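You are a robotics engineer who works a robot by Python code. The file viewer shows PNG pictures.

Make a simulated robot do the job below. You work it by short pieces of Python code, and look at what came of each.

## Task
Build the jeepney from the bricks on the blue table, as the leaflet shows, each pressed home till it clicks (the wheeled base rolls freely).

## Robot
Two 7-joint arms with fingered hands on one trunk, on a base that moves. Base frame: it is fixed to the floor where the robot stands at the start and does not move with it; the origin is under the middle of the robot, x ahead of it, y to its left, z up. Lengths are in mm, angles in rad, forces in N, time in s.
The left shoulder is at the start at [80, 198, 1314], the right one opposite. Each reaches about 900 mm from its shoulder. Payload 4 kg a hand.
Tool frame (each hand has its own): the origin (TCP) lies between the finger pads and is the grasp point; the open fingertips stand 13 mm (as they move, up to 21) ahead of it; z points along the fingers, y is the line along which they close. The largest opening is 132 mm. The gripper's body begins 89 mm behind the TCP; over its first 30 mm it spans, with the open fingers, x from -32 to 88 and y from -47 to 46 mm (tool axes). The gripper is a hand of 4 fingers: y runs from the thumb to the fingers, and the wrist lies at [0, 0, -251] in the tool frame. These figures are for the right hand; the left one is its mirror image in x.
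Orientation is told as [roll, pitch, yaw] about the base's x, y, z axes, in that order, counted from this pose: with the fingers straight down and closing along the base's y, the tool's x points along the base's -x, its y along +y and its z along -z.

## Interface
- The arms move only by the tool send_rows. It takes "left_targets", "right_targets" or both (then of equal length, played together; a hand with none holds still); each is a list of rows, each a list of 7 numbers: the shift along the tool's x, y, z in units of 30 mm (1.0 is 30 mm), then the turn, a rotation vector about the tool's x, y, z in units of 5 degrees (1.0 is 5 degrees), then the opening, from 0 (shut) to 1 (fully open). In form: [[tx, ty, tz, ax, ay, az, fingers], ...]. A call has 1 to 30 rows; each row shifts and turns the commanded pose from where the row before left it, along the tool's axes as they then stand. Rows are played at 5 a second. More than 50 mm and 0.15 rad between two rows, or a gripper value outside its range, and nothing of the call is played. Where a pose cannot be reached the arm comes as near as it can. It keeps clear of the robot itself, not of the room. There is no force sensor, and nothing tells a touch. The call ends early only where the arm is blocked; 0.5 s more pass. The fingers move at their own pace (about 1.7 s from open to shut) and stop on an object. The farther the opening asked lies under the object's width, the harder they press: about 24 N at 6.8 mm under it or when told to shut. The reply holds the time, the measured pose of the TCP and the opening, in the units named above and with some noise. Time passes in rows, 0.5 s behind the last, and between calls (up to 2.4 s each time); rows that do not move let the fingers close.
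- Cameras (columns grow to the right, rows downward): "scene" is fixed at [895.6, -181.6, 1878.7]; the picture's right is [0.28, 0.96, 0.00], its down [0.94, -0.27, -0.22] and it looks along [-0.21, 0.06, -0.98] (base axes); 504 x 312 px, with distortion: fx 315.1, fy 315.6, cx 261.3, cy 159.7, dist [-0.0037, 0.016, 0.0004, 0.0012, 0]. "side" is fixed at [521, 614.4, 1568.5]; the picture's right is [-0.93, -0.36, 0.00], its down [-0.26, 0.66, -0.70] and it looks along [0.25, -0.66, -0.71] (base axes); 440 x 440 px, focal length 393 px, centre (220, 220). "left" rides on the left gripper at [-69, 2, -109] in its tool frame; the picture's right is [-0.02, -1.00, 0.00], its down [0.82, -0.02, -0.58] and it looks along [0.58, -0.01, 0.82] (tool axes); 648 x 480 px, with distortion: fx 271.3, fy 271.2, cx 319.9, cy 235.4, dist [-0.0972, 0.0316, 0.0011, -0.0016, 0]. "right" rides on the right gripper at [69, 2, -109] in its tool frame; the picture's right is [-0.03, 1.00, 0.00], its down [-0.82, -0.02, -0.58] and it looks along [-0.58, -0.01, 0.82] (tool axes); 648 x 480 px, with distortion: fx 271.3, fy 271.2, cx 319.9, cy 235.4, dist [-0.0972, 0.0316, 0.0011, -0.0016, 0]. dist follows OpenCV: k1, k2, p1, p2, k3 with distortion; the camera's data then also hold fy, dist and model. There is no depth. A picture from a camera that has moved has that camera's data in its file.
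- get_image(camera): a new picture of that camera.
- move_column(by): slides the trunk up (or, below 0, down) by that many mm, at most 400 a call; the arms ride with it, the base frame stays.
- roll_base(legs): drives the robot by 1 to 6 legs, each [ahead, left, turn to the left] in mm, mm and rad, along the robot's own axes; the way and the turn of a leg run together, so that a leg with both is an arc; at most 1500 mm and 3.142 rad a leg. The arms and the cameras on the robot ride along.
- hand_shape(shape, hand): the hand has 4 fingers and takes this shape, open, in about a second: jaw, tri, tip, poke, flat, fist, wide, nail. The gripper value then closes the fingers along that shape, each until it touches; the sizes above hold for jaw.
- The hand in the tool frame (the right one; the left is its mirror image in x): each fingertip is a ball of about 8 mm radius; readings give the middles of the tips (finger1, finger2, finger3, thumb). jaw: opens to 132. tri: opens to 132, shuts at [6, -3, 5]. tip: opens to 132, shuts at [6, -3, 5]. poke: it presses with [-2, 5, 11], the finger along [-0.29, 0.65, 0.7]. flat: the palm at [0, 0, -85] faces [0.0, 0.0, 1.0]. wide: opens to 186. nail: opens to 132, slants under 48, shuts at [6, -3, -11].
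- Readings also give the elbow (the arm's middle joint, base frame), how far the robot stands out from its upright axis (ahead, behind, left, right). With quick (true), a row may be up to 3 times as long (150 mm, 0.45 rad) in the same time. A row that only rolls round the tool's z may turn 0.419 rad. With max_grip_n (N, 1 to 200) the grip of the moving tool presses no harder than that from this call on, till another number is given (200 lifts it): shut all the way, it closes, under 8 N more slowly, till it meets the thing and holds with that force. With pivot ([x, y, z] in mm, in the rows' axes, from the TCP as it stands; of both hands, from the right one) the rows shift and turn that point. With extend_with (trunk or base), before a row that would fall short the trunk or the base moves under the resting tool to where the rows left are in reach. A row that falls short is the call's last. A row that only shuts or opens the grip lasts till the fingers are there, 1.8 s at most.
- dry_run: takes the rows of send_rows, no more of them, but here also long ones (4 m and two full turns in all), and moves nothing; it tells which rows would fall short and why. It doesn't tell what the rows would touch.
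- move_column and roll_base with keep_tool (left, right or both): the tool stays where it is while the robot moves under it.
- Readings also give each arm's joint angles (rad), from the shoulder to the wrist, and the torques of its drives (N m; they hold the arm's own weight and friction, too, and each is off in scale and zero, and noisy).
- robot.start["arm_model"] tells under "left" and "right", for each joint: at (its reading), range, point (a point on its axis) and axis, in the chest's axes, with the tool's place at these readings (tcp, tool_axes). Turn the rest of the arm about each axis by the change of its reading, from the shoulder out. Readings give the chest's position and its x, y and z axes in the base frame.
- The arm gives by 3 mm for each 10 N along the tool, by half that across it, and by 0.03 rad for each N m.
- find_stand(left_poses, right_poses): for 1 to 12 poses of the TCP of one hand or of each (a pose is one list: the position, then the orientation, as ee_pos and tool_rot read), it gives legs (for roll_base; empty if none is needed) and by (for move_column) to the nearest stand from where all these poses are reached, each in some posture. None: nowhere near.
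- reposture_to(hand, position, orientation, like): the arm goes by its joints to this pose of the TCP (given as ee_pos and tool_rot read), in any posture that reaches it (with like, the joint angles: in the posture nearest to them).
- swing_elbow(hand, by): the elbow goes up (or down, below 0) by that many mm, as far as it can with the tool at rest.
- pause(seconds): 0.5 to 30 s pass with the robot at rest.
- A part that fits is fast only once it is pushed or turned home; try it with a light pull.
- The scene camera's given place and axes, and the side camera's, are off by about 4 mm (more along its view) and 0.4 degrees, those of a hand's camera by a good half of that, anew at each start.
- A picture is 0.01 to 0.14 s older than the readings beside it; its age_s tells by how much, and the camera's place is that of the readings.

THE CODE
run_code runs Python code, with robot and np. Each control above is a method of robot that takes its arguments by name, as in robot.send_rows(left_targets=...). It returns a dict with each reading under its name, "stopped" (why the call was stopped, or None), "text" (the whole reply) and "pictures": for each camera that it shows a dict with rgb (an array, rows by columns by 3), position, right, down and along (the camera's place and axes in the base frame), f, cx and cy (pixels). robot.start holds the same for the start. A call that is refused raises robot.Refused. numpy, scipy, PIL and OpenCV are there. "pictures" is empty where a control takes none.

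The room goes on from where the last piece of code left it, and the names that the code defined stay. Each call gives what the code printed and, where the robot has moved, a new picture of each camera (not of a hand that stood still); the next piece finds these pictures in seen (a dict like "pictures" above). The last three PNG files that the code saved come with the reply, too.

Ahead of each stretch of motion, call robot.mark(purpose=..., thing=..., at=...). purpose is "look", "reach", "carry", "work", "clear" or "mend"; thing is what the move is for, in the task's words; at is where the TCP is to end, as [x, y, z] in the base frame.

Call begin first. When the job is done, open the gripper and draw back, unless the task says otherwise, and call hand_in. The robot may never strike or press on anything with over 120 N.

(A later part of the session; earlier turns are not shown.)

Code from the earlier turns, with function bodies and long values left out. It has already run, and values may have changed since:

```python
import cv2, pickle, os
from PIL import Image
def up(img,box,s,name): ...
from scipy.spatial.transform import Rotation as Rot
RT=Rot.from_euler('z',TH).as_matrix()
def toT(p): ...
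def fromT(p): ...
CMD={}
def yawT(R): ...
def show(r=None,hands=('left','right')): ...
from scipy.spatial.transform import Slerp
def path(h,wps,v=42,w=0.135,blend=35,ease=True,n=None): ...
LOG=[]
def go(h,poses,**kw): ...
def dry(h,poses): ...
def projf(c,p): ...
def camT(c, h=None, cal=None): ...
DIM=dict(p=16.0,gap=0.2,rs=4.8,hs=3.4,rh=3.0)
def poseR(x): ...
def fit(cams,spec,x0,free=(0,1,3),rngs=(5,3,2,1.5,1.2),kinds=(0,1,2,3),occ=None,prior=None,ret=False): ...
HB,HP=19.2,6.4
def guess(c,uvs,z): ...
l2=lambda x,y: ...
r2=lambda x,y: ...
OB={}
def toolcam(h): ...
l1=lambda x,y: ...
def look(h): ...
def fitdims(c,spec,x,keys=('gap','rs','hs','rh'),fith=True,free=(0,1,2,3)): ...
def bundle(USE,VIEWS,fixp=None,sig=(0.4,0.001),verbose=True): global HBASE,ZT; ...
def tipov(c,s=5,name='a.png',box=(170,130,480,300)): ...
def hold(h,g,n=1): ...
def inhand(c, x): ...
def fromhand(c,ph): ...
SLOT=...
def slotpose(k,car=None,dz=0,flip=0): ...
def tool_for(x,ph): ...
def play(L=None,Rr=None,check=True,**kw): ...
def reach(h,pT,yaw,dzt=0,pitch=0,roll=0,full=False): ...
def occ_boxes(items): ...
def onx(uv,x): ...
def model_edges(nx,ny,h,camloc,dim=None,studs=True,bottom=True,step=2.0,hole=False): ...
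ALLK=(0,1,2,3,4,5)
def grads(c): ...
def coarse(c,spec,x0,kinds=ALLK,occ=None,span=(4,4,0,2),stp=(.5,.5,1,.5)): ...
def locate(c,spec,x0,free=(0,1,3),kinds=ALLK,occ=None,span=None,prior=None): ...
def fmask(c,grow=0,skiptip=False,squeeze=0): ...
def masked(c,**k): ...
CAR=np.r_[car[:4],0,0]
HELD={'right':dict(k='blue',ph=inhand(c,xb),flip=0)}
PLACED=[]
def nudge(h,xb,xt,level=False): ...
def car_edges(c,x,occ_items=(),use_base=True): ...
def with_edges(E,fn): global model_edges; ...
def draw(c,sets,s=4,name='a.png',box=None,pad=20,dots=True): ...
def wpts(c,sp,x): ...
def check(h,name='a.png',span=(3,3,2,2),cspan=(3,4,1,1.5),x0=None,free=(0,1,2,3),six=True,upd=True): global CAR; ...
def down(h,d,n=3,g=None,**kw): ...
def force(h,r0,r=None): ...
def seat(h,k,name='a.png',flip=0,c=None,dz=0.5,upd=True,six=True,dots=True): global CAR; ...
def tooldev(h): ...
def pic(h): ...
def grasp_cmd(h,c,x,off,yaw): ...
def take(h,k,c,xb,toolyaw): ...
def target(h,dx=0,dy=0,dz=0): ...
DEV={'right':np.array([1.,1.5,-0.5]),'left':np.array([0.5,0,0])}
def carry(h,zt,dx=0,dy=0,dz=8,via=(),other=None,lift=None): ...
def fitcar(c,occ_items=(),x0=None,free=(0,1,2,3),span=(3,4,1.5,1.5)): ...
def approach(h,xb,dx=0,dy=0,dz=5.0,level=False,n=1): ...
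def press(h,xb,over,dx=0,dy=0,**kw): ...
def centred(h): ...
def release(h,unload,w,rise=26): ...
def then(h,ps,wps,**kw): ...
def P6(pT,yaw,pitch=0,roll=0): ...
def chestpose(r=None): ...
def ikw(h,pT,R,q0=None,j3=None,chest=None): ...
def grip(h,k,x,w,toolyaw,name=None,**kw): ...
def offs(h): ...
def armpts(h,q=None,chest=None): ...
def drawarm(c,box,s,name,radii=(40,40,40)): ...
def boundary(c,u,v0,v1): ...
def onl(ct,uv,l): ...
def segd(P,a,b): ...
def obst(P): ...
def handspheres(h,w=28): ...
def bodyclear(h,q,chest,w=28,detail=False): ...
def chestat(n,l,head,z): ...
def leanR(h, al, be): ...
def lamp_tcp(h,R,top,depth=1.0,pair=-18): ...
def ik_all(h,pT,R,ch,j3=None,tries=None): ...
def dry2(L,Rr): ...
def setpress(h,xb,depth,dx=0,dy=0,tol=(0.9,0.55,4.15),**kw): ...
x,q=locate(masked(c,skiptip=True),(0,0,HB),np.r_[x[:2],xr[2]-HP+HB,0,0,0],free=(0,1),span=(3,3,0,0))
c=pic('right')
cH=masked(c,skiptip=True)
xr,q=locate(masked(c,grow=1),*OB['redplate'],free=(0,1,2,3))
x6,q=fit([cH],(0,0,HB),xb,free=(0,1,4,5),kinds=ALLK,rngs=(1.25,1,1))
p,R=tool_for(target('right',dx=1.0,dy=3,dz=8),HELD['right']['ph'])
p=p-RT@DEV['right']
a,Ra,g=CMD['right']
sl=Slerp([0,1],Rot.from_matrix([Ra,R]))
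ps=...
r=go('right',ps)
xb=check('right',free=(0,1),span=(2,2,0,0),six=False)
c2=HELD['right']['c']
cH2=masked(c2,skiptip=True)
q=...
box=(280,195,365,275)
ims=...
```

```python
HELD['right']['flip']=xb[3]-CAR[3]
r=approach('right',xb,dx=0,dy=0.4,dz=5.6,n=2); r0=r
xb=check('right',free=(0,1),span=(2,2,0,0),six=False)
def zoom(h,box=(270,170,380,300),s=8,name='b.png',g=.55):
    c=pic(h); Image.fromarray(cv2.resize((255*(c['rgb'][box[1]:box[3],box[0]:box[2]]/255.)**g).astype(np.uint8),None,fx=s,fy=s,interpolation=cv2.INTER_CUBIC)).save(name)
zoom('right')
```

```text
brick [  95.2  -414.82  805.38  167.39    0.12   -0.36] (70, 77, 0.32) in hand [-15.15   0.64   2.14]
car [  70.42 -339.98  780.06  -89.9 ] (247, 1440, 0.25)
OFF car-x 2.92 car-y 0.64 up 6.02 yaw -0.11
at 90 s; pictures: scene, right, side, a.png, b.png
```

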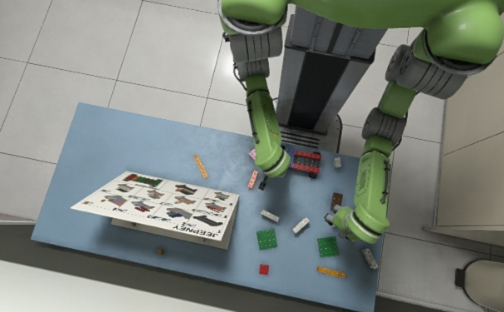

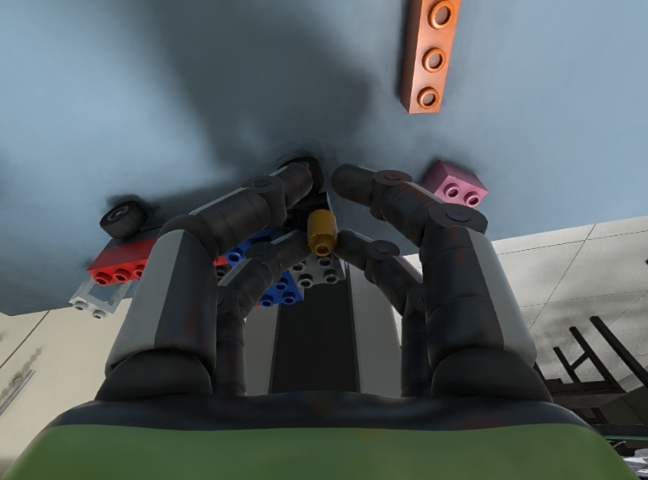

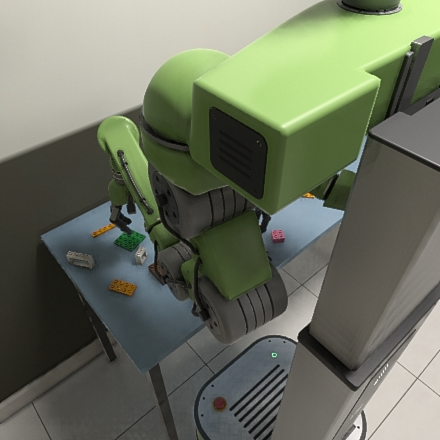

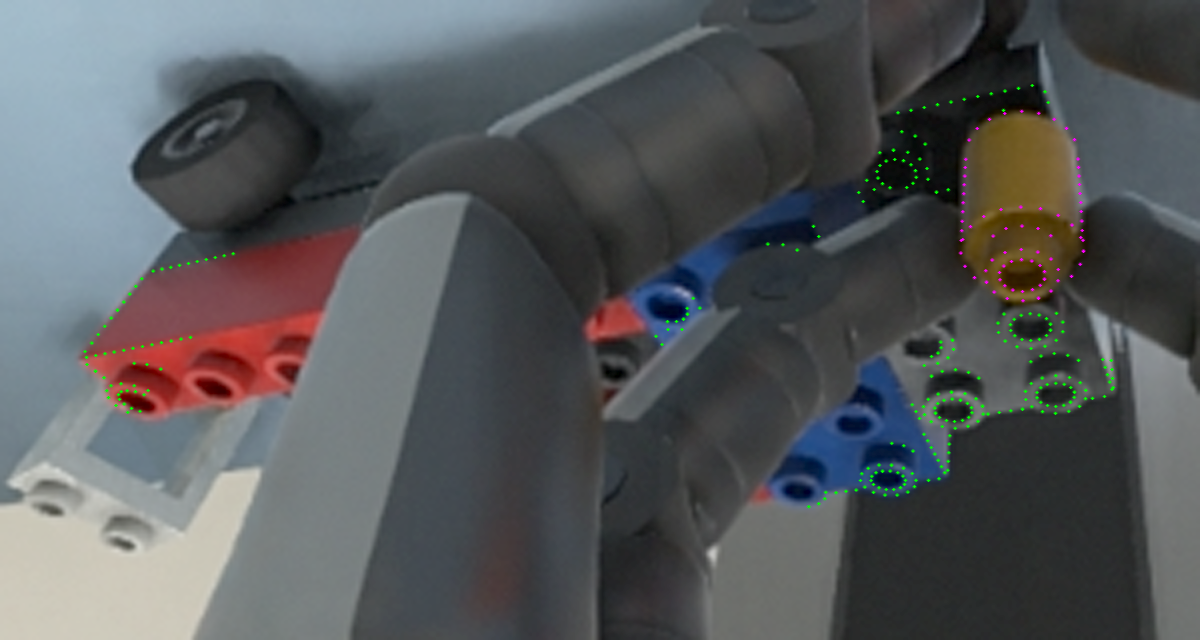

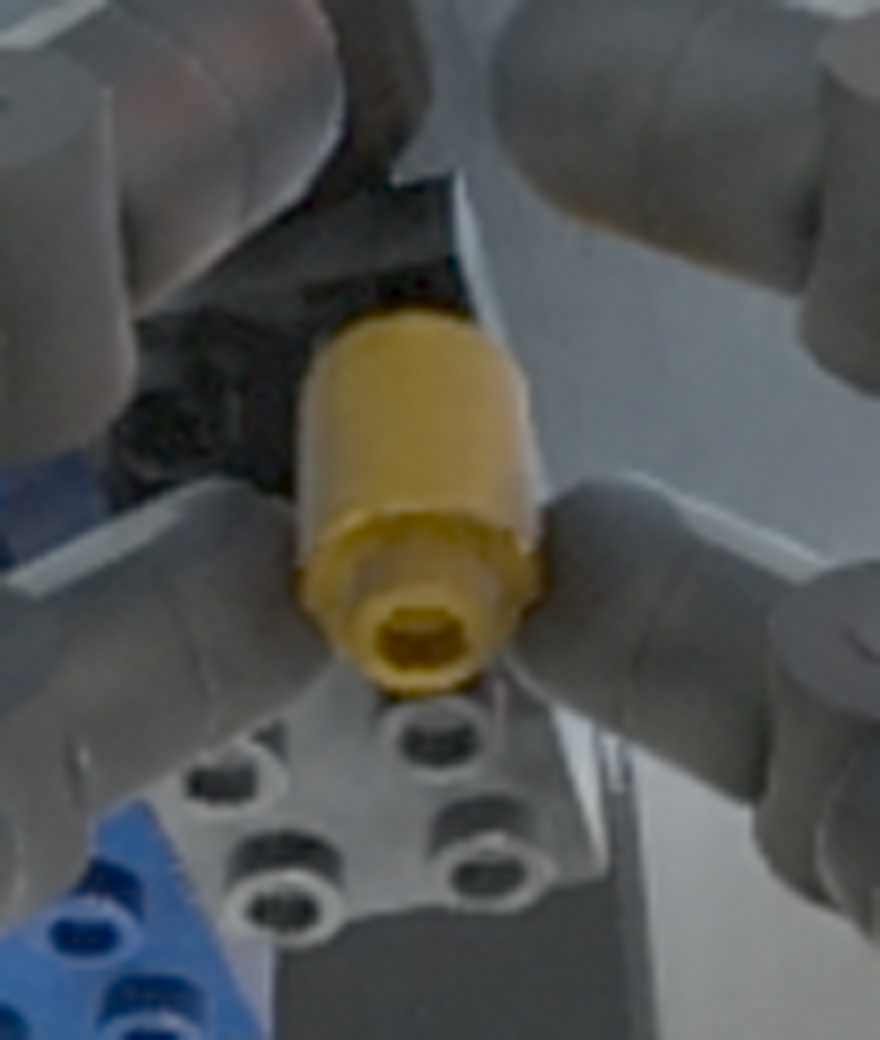

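```python
def lamp_target(k,yaw,dx,dy,dz,lean):
    sp,a,b,hh,_=SLOT[k]; Rc=poseR(CAR); Rl=Rc@Rot.from_euler('x',np.radians(-lean*np.sign(b))).as_matrix()@Rot.from_euler('z',np.radians(yaw-CAR[3])).as_matrix()
    top=CAR[:3]+Rc@[a+dx,b+dy,dz]+Rl[:,2]*HB; e=np.degrees(Rot.from_matrix(Rl).as_euler('xyz')); return np.r_[top,e[2],e[0],e[1]]
def lamp_off(h):
    H=HELD[h]; xb=H['xb']; sp,a,b,hh,_=SLOT[H['k']]; Rc=poseR(CAR); ax=poseR(xb)[:,2]
    o=Rc.T@(xb[:3]-ax*HB-CAR[:3])-[a,b,0]; print('bottom off',o,'axis',np.degrees(Rc.T@ax)[:2]); return o
xt=lamp_target('lampF',172.1,0.4,0.2,5.4,4)
p,R=nudge('right',xb,xt,level=True)
r=go('right',path('right',[(p,R,None)],n=2,ease=False)); show(hands=['right'])
xb=check('right',free=(0,1),span=(2,2,0,0),six=False); lamp_off('right'); zoom('right')
```

```text
t 91.0 stopped None
right T [ 110.8 -414.4  804. ] rpyT [  0.69 -11.8  171.89] w 6.8 dev [-2.1 -1.6  0.8] [-0.11 -0.12  0.21] q [-0.4, -1.018, 1.438, 1.344, 2.229, 2.536, -2.019]
brick [  95.74 -412.9   805.16  172.03    0.78   -3.72] (71, 77, 0.3) in hand [-14.89   0.64   2.09]
car [  69.47 -338.26  780.56  -90.85] (282, 1394, 0.26)
OFF car-x 2.21 car-y 3.37 up 5.53 yaw 5.47
bottom off [2.35 2.11 5.57] axis [-0.41  3.78]
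at 91 s; pictures: scene, right, side, a.png, b.png
```

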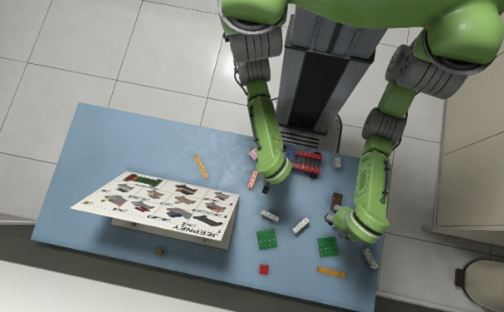

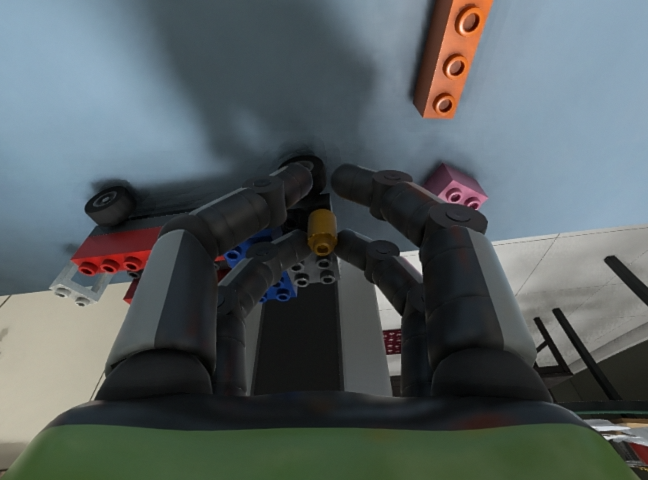

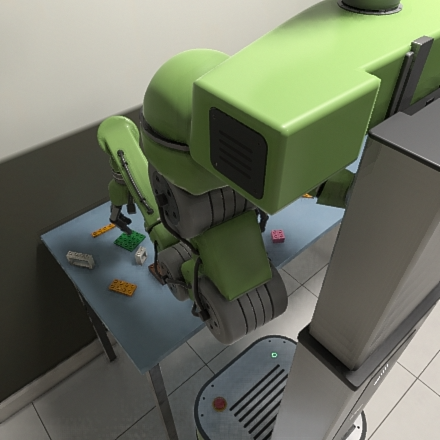

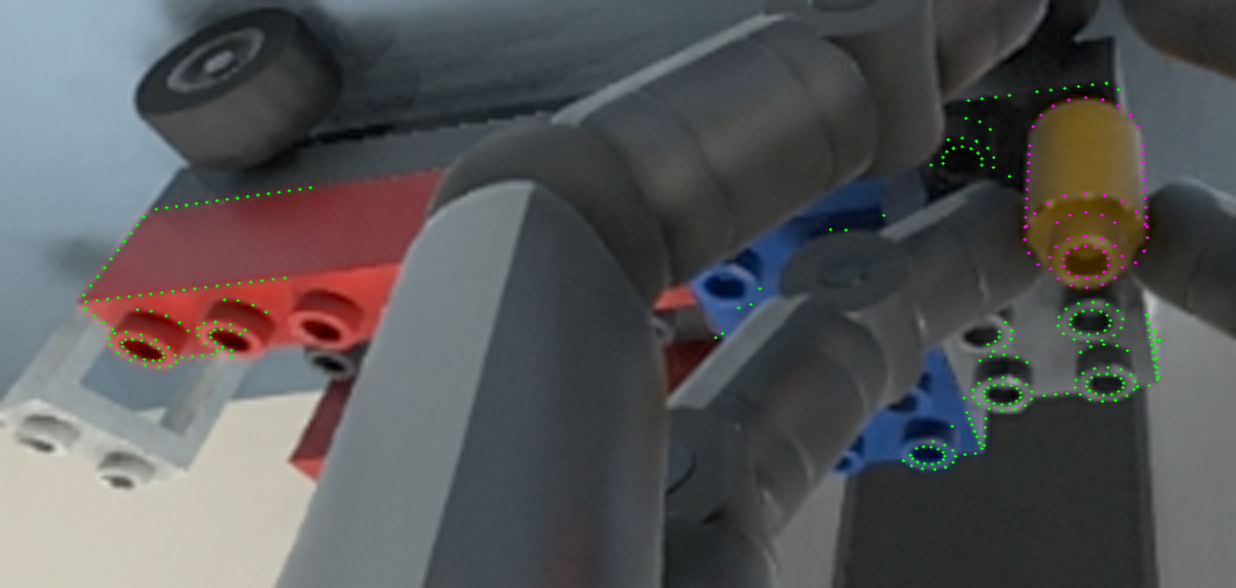

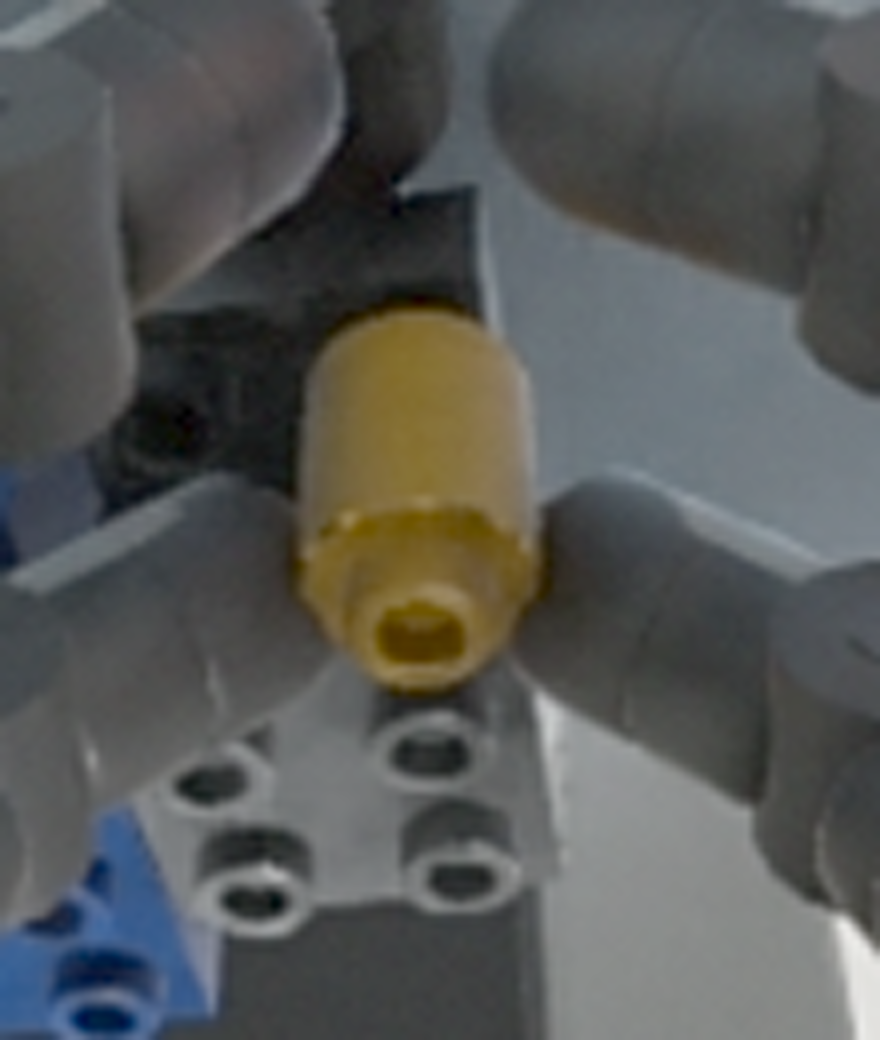

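```python
def shift(h,d,n=3):
    p,R,g=CMD[h]; dd=RT@poseR(CAR)@np.array(d,float)
    return go(h,[(p+dd*s,R,g) for s in (np.array([.45,.85,1]) if n==3 else np.arange(1,n+1)/n)])
o=lamp_off('right')
r=shift('right',[-o[0]*.8,-o[1]*.8,-0.5]); r0=r
xb=check('right',free=(0,1),span=(2,2,0,0),six=False); o=lamp_off('right'); zoom('right')
```

```text
bottom off [2.35 2.11 5.57] axis [-0.41  3.78]
brick [  95.61 -411.1   804.46  171.91    0.83   -3.83] (68, 77, 0.24) in hand [-14.95   0.74   2.1 ]
car [  70.67 -336.55  780.93  -91.41] (289, 1385, 0.26)
OFF car-x 1.91 car-y 2.75 up 4.34 yaw 5.92
bottom off [2.04 1.45 4.38] axis [-0.39  3.89]
at 92 s; pictures: scene, side, a.png, b.png
```

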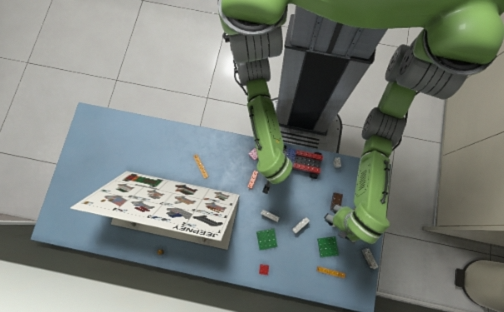

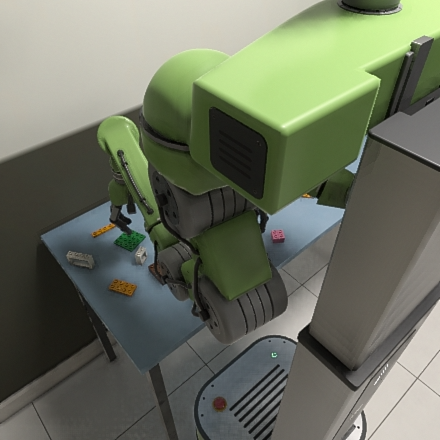

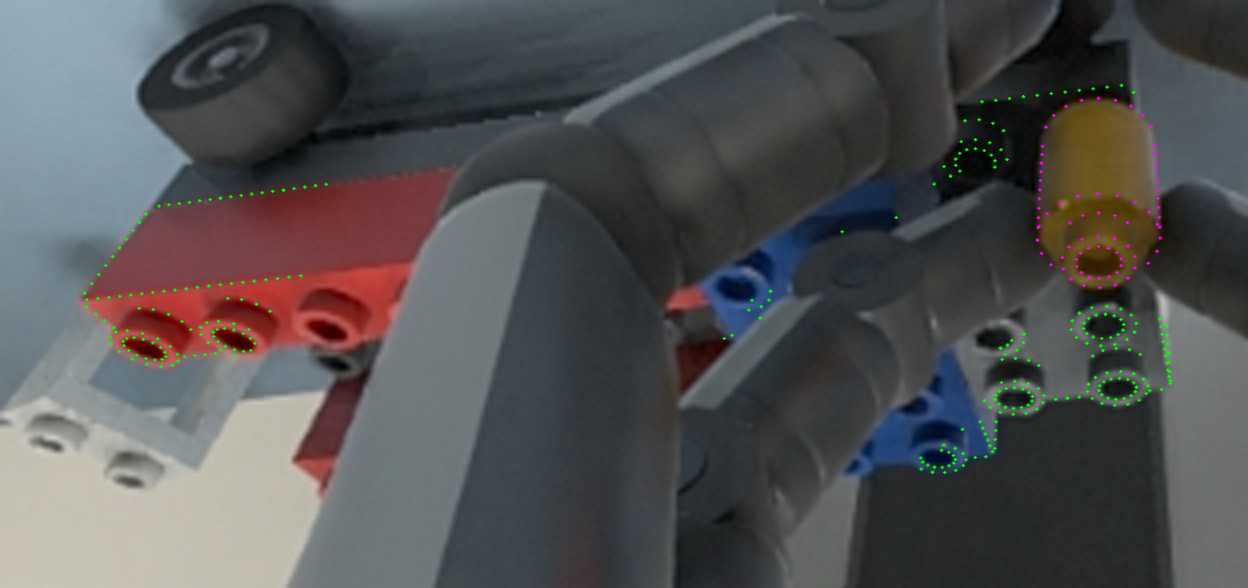

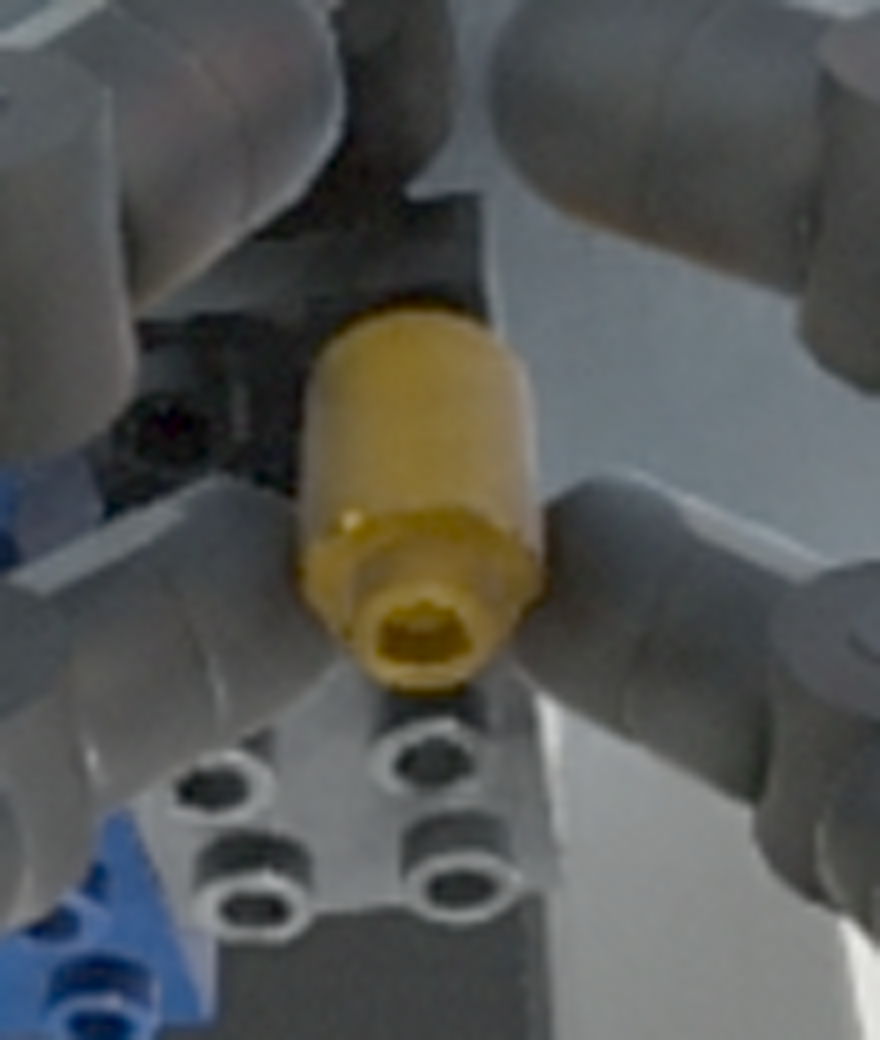

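```python
c=HELD['right']['c']
print([ (l[0],force('right',LOG[-4][1],l[1])) for l in LOG[-4:]])
up(np.uint8(255*(c['rgb']/255.)**.55),(150,150,480,320),4.5,'a.png')
for x_ in (-9,-8,-10): print(x_,onx([(261,250.5),(383,250)],x_).round(1).tolist())
for x_ in (27,28): print(x_,onx([(260,186),(389,178),(457,215)],x_).round(1).tolist())
print(c['tips'])
Rc=poseR(CAR)
def tocar(c,v): return ((np.array(v,float)@c['Rt'].T+c['tcp'])-CAR[:3])@Rc
print('balls',tocar(c,[[-18,15.9,4.5],[-18,-14.5,5]]),'joints',tocar(c,onx([(261,250.5),(383,250)],-9)-[9,0,0]))
cl=pic('left'); up(cl['rgb'],(0,0,200,200),5,'b.png')
```

```text
[(89.3, -0.0), (89.9, 2.1), (91.0, 0.2), (91.8, 1.2)]
-9 [[-9.0, -27.4, -9.8], [-9.0, 29.3, -11.3]]
-8 [[-8.0, -27.0, -11.1], [-8.0, 28.9, -12.6]]
-10 [[-10.0, -27.8, -8.5], [-10.0, 29.6, -10.1]]
27 [[27.0, -21.1, -17.0], [27.0, 27.6, -12.4], [27.0, 42.4, -40.4]]
28 [[28.0, -20.5, -19.2], [28.0, 27.0, -14.7], [28.0, 41.5, -42.0]]
[[17.9, 11.4, 5.1], [-17.9, 11.8, 6.0], [-17.4, -11.4, 6.1], [18.4, -12.1, 4.7]]
balls [[88.58 21.54 21.98]
 [58.38 24.96 21.16]] joints [[ 45.76  29.49  35.49]
 [102.09  23.24  37.61]]
at 92 s; pictures: a.png, b.png
```

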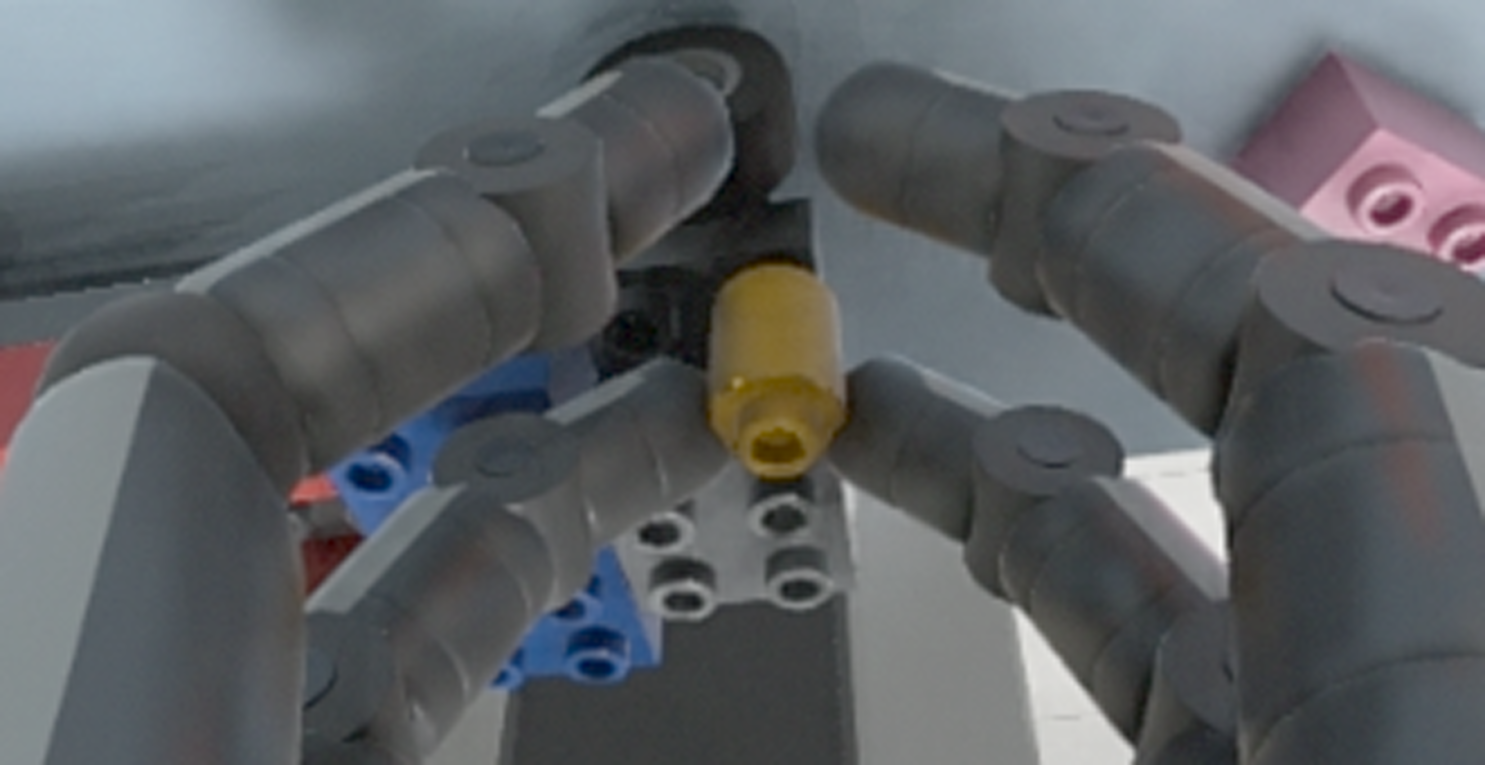

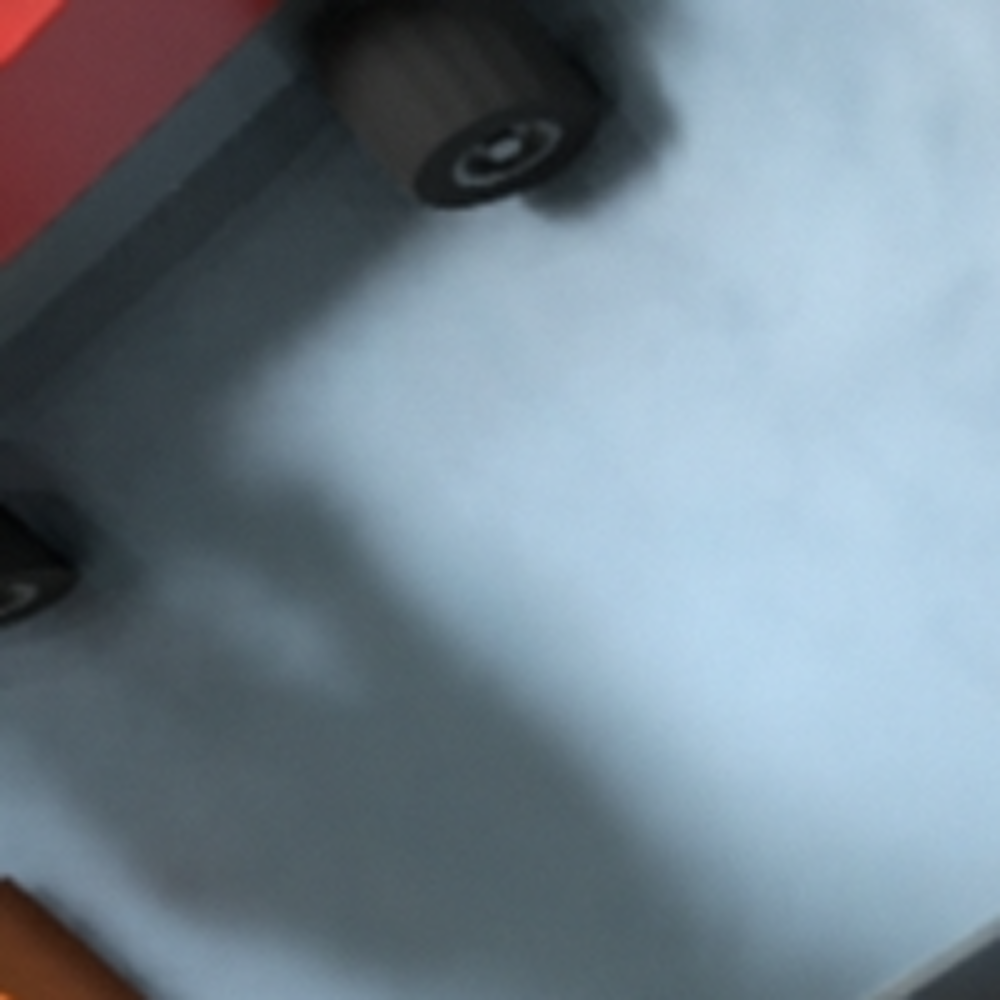

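```python
def lamp_target(k,yaw,dx,dy,dz,lean,fwd=0):
    sp,a,b,hh,_=SLOT[k]; Rc=poseR(CAR); Rl=Rc@Rot.from_euler('xy',np.radians([-lean*np.sign(b),fwd])).as_matrix()@Rot.from_euler('z',np.radians(yaw-CAR[3])).as_matrix()
    top=CAR[:3]+Rc@[a+dx,b+dy,dz]+Rl[:,2]*HB; e=np.degrees(Rot.from_matrix(Rl).as_euler('xyz')); return np.r_[top,e[2],e[0],e[1]]
robot.mark(purpose='mend',thing='yellow round lamp',at=CMD['right'][0].tolist())
xt=lamp_target('lampF',CAR[3]+261,0.8,0.6,7.5,3,5)
p,R=nudge('right',xb,xt,level=True); p0,R0_,g=CMD['right']; sl=Slerp([0,1],Rot.from_matrix([R0_,R]))
ps=[(p0+[0,0,3],R0_,g)]+[(p0+[0,0,3]+(p-p0-[0,0,3])*s,sl(s).as_matrix(),g) for s in (.25,.55,.85,1)]
r=go('right',ps); r0=r
xb=check('right',free=(0,1),span=(2,2,0,0),six=False); o=lamp_off('right')
```

```text
brick [  92.48 -411.83  807.46  169.99   -4.29   -3.99] (68, 77, 0.29) in hand [-15.24   0.77   2.16]
car [  68.85 -336.68  781.27  -91.55] (273, 1402, 0.25)
OFF car-x 2.55 car-y 1.61 up 6.84 yaw 4.13
bottom off [0.89 0.53 6.94] axis [4.96 3.21]
at 93 s; pictures: scene, right, side, a.png
```

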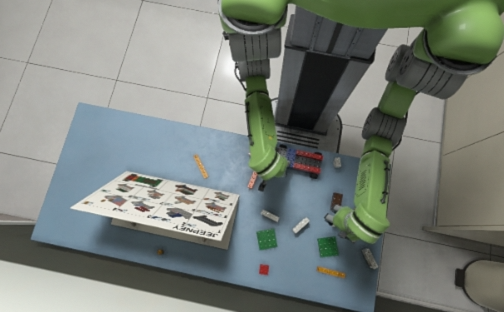

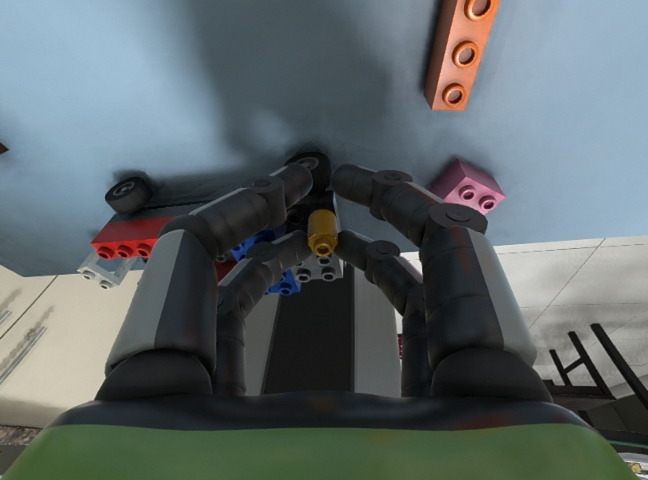

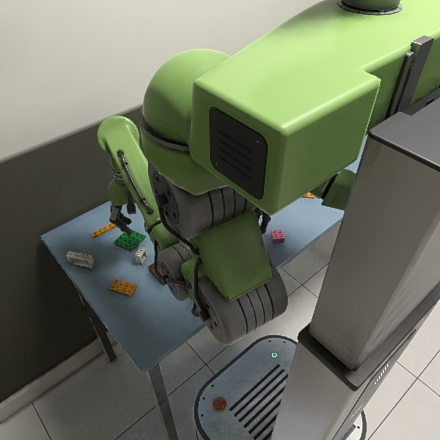

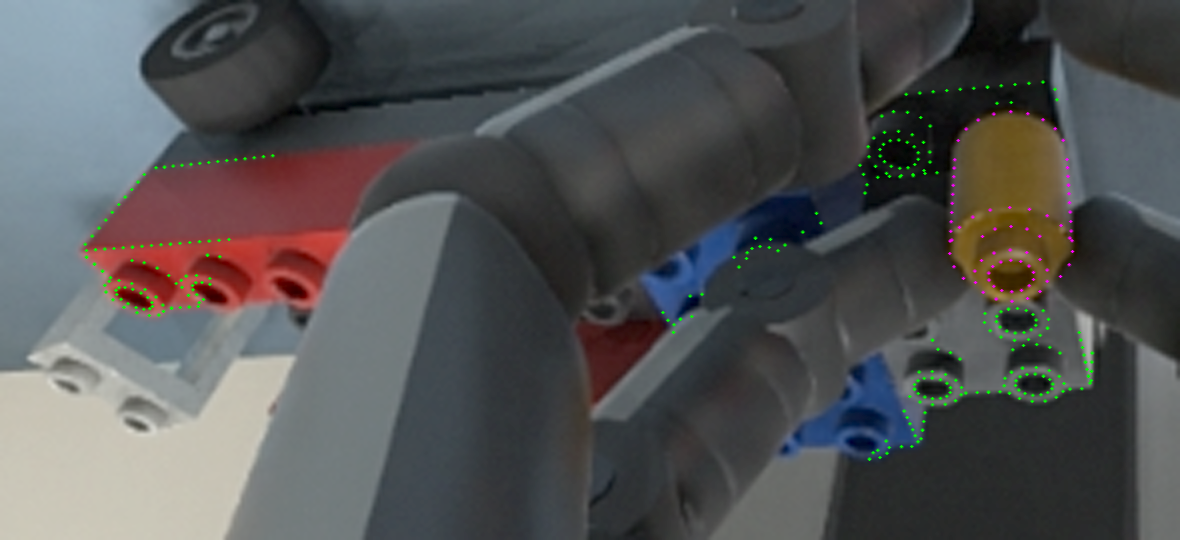

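```python
robot.mark(purpose='work',thing='yellow round lamp',at=(CMD['right'][0]-[0,0,7]).tolist())
r=shift('right',[-o[0]*.9,-o[1]*.9,-1.2],n=2)
xb=check('right',free=(0,1),span=(2,2,0,0),six=False,name=None); o=lamp_off('right')
if np.hypot(*o[:2])<0.7:
    p,R,g=CMD['right']; d=RT@poseR(CAR)@[-o[0]*.7,-o[1]*.7,0]
    r=go('right',[(p+d-[0,0,z],R,g) for z in (0.6,1.8,3.0,o[2]-1.5)]); print('F',force('right',r0))
    xb=check('right',free=(0,1),span=(2,2,0,0),six=False); o=lamp_off('right'); zoom('right')
```

```text
brick [  93.81 -411.88  806.65  169.97   -4.3    -3.82] (66, 77, 0.26) in hand [-15.27   0.73   2.17]
car [  70.62 -336.74  780.88  -91.63] (272, 1414, 0.26)
OFF car-x 2.51 car-y 1.31 up 6.42 yaw 4.20
bottom off [0.85 0.27 6.52] axis [4.93 3.11]
at 94 s; pictures: scene, side
```

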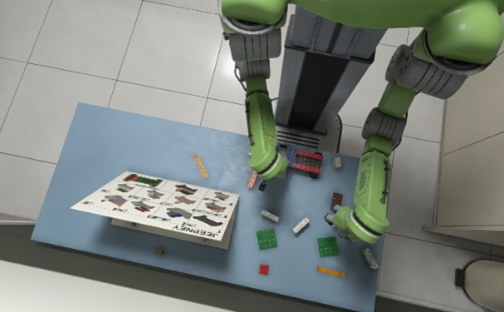

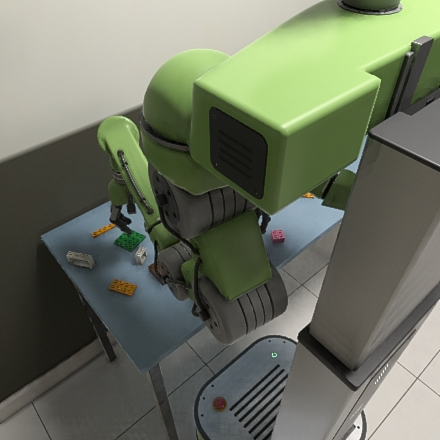

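```python
r=shift('right',[-0.45,-0.15,-1.4],n=2)
xb=check('right',free=(0,1),span=(2,2,0,0),six=False,name=None); o=lamp_off('right')
if np.hypot(*o[:2])<0.7:
    p,R,g=CMD['right']; d=RT@poseR(CAR)@[-o[0]*.5,-o[1]*.5,0]
    r=go('right',[(p+d-[0,0,z],R,g) for z in np.array([.3,.65,1])*(o[2]-1.5)]); print('F',force('right',r0))
    xb=check('right',free=(0,1),span=(2,2,0,0),six=False); o=lamp_off('right'); zoom('right')
```

```text
brick [  93.12 -410.14  805.29  169.99   -4.34   -4.  ] (67, 77, 0.23) in hand [-15.31   0.81   2.17]
car [  69.9  -334.8   780.95  -91.75] (279, 1405, 0.28)
OFF car-x 2.61 car-y 1.46 up 5.12 yaw 4.34
bottom off [0.97 0.38 5.22] axis [4.92 3.22]
at 95 s; pictures: scene, side
```

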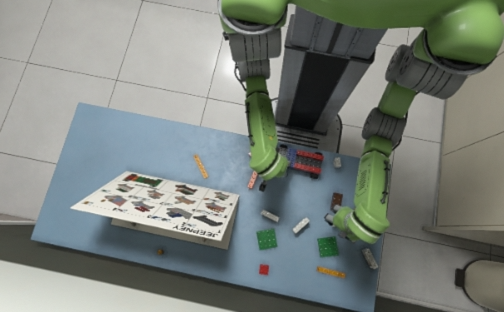

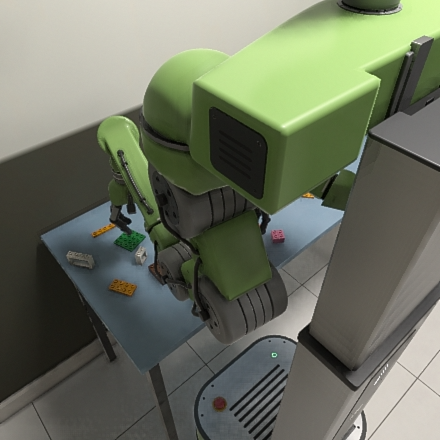

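```python
p,R,g=CMD['right']; d=RT@poseR(CAR)@[-0.5,0.3,0]
r=go('right',[(p+d-[0,0,z],R,g) for z in (0.5,1.5,2.6,3.8)]); print('F',force('right',r0))
xb=check('right',free=(0,1),span=(2,2,0,0),six=False); o=lamp_off('right'); zoom('right')
cH2=masked(HELD['right']['c'],skiptip=True); x3,q=fit([cH2],(0,0,HB),xb,free=(0,1,4,5),kinds=ALLK,rngs=(1.25,1,1)); print(x3,q)
```

```text
F 3.7
brick [  91.83 -409.25  804.12  170.05   -4.31   -3.97] (72, 77, 0.33) in hand [-15.32   0.89   2.17]
car [  68.19 -333.46  781.86  -91.88] (279, 1387, 0.29)
OFF car-x 3.02 car-y 2.08 up 2.96 yaw 4.53
bottom off [1.37 1.   3.06] axis [4.92 3.23]
[  91.72 -409.15  804.12  170.05   -5.78   -6.21] (74, 78, 0.23)
at 96 s; pictures: scene, side, a.png, b.png
```

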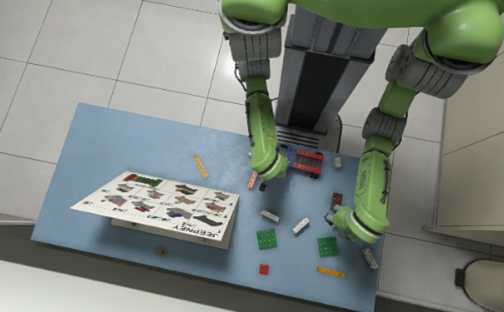

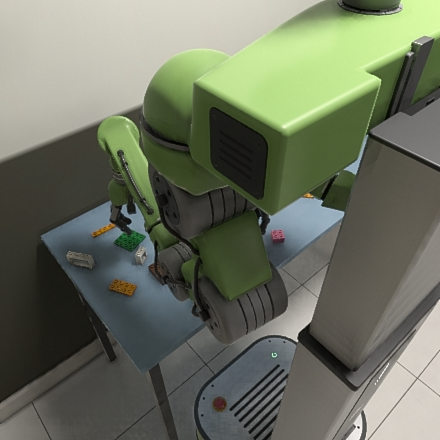

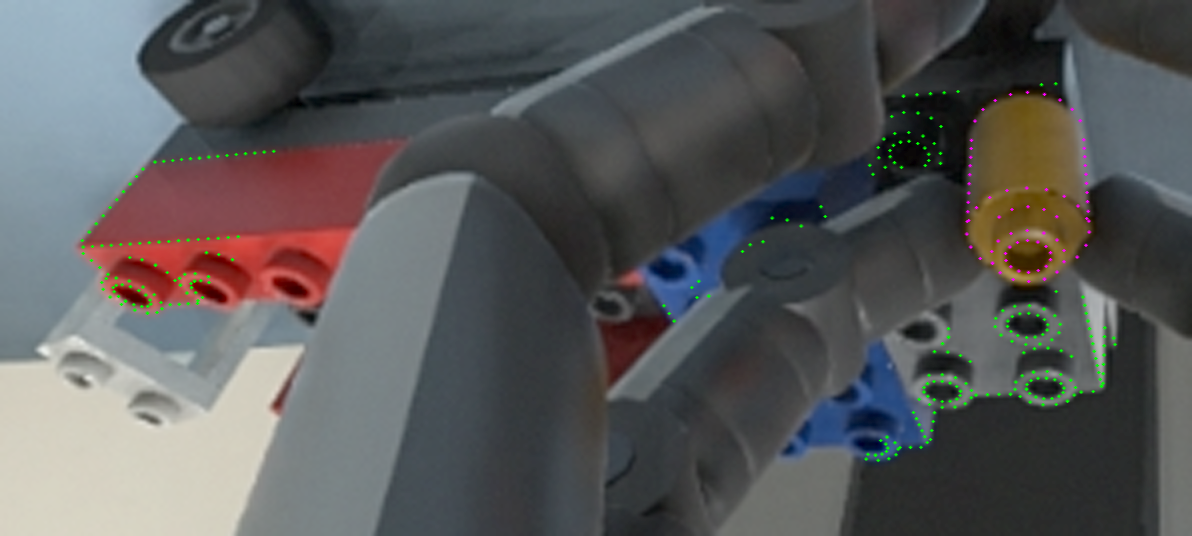

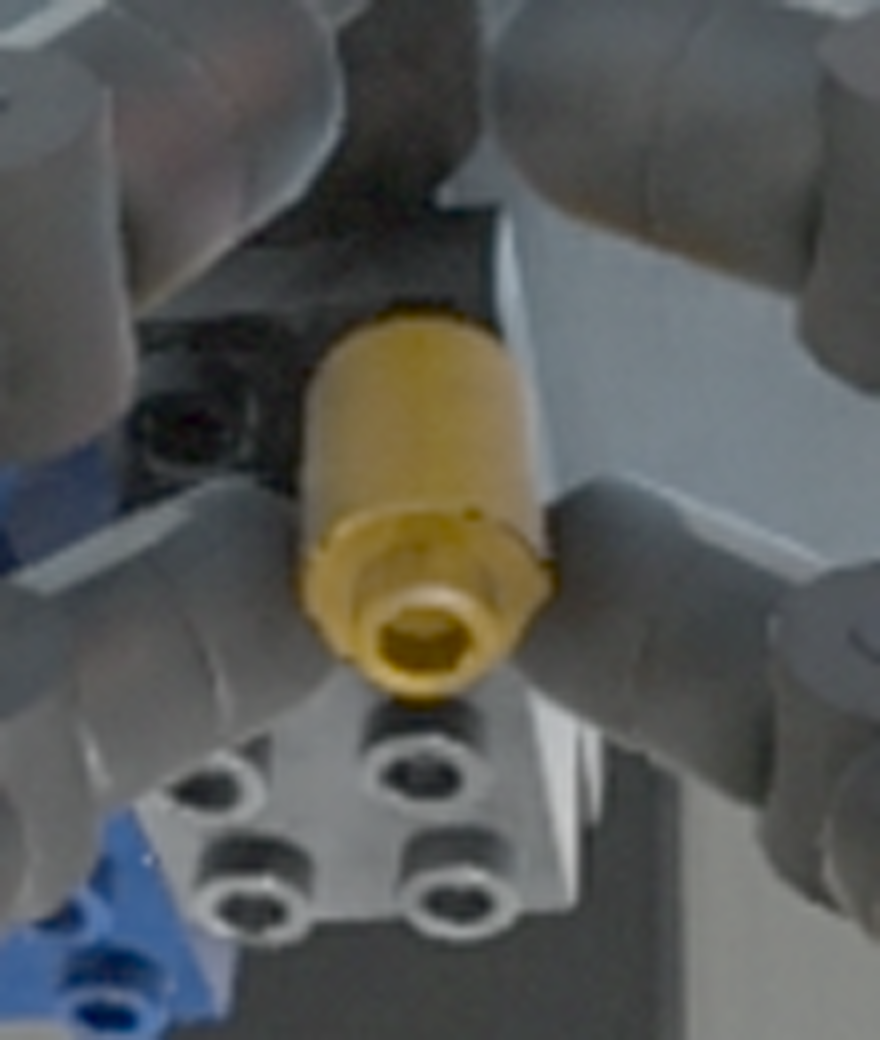

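```python
HELD['right']['ph']=inhand(HELD['right']['c'],x3)
p,R,g=CMD['right']; Rc=RT@poseR(CAR); piv=fromT(x3[:3]-poseR(x3)[:,2]*HB)
ps=[]
for s in (.35,.7,1):
    dR=Rc@Rot.from_euler('xy',np.radians([3.0*s,-3.0*s])).as_matrix()@Rc.T
    ps.append((piv+dR@(p-piv)+Rc@[0,-0.4*s,-1.5*s],dR@R,g))
r=go('right',ps); print('F',force('right',r0))
def lampcheck(h,name='a.png'):
    xb=check(h,free=(0,1),span=(2,2,0,0),six=False,name=None); H=HELD[h]; c=H['c']
    x3,q=fit([masked(c,skiptip=True)],(0,0,HB),xb,free=(0,1,4,5),kinds=ALLK,rngs=(1.5,1.25,1,1)); H['xb']=x3; H['ph']=inhand(c,x3); print(q,'car tilt',CAR[4:]); o=lamp_off(h)
    cB=masked(c,grow=1.5,squeeze=2); E=car_edges(c,CAR,[((0,0,HB),x3)])
    draw(cB,[wpts(c,(0,0,HB),x3),E[0]@poseR(CAR).T+CAR[:3]],name=name,box=(240,170,400,315),s=7)
    return x3,o
xb,o=lampcheck('right')
```

```text
F 7.3
brick [  91.21 -409.29  802.58  169.68   -3.77   -2.82] (73, 78, 0.3) in hand [-15.43   0.85   2.2 ]
car [  68.49 -333.6   781.01  -91.96] (299, 1429, 0.28)
OFF car-x 2.89 car-y 1.30 up 2.31 yaw 4.23
(74, 79, 0.28) car tilt [ 0.02 -0.04]
bottom off [1.3  0.25 2.4 ] axis [4.83 3.08]
at 97 s; pictures: scene, right, side, a.png
```

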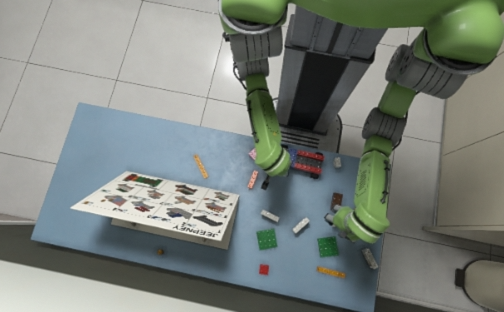

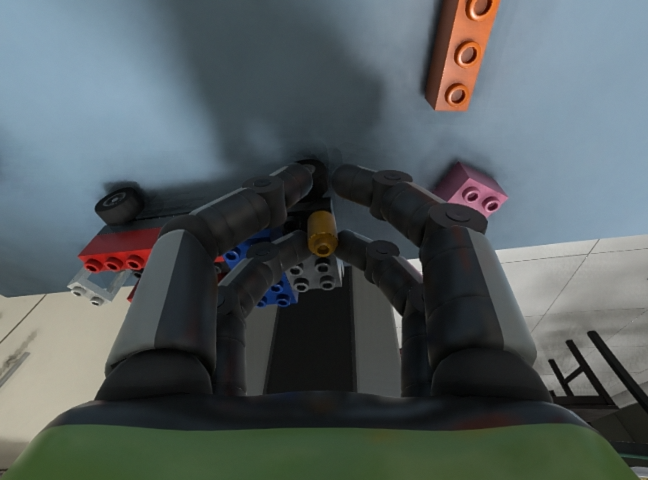

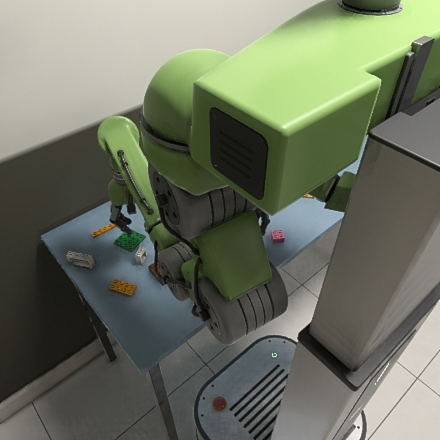

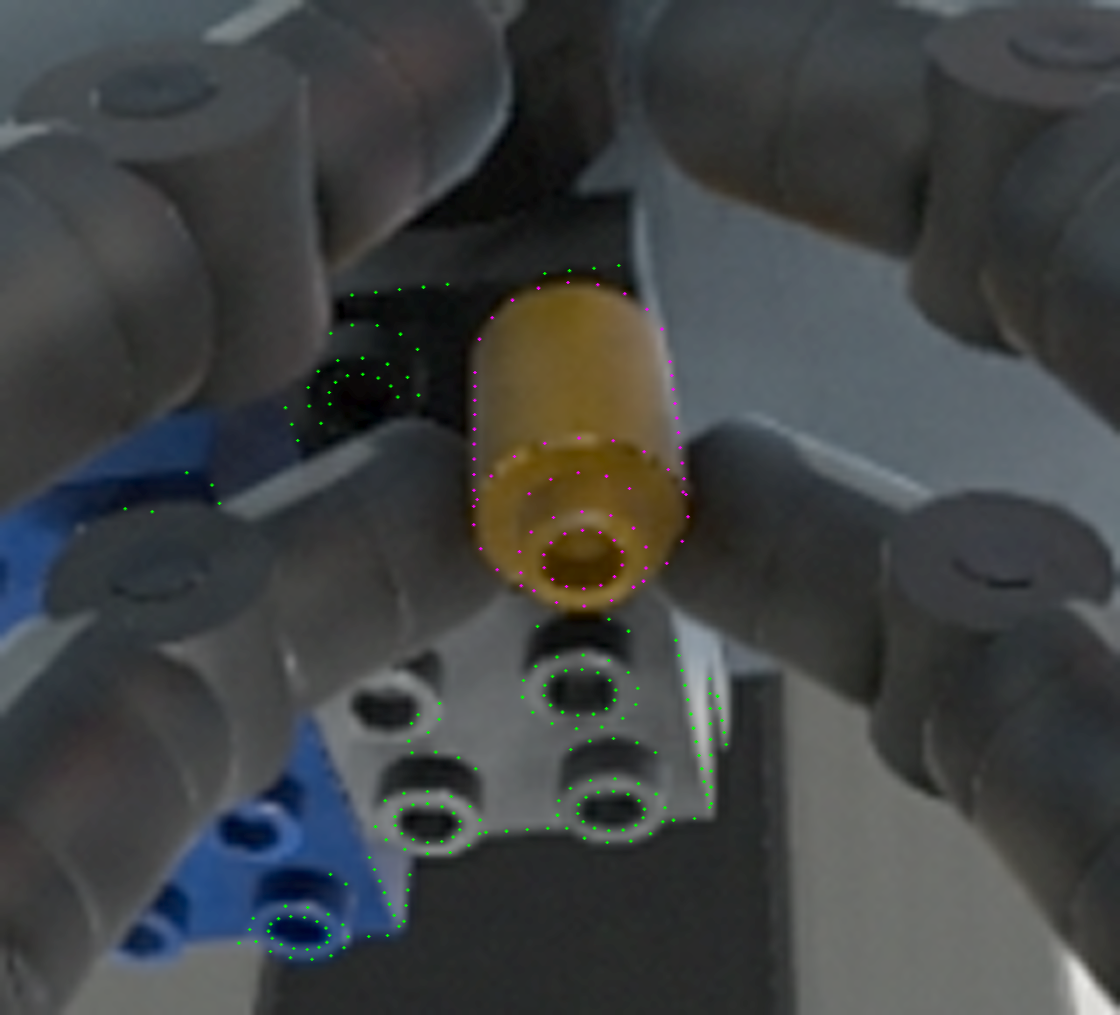

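```python
p,R,g=CMD['right']
robot.mark(purpose='clear',thing='yellow round lamp',at=(p+[0,0,20]).tolist())
ps=[(p+[0,0,1.8],R,g),(p+[0,0,1.8],R,20/132),(p+[0,0,6],R,20/132),(p+[0,0,18],R,20/132)]
r=go('right',ps); print(r['right_gripper_width'],r['right_fingertips'])
def lampseat(h,k,name='a.png',dz=2,box=None):
    global CAR
    c=pic(h); cB=masked(c,grow=1); was=k in PLACED
    if was: PLACED.remove(k)
    car,qc,E=fitcar(cB,[((0,0,HB),slotpose(k,dz=dz))],span=(3,7,1.5,1.5)); CAR=car; cH=masked(c,grow=-1)
    oc=occ_boxes([(SLOT[j][0],slotpose(j)) for j in PLACED if j in('grey','redplate')])
    x=coarse(cH,(0,0,HB),slotpose(k,dz=dz),occ=oc,span=(1.5,1.5,3,0),stp=(.5,.5,.5,1))
    x1,q1=fit([cH],(0,0,HB),np.r_[slotpose(k)[:2],x[2:]],free=(2,),kinds=ALLK,rngs=(2,1.5,1,1),occ=oc)
    x3,q=fit([cH],(0,0,HB),x1,free=(0,1,4,5),kinds=ALLK,rngs=(2,1.5,1,1),occ=oc)
    Rc=poseR(car); ax=poseR(x3)[:,2]
    print('car',car,qc,'up if centred %.2f'%(x1[2]-slotpose(k)[2]),q1,'top off',Rc.T@(x3[:3]-slotpose(k)[:3]),'axis',np.degrees(Rc.T@ax)[:2],q)
    u=projf(camT(c),x3[:3])[0].astype(int); box=box or (max(0,u[0]-75),max(0,u[1]-65),min(648,u[0]+75),u[1]+70)
    draw(cB,[wpts(c,(0,0,HB),x3),E[0]@Rc.T+car[:3]],name=name,box=box,s=7)
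    if was: PLACED.append(k)
    return c,x3
c,xl=lampseat('right','lampF')
```

```text
18.9 [[18.6, 18.3, 5.6], [-18.4, 15.8, 4.2], [-17.9, -15.9, 4.6], [18.7, -18.3, 4.6]]
car [  68.61 -330.53  781.18  -92.14   -0.08   -0.09] (262, 1459, 0.27) up if centred -0.18 (17, 78, 0.27) top off [ 0.93 -0.51 -0.18] axis [ 3.17 -3.71] (26, 78, 0.16)
at 98 s; pictures: scene, right, side, a.png
```

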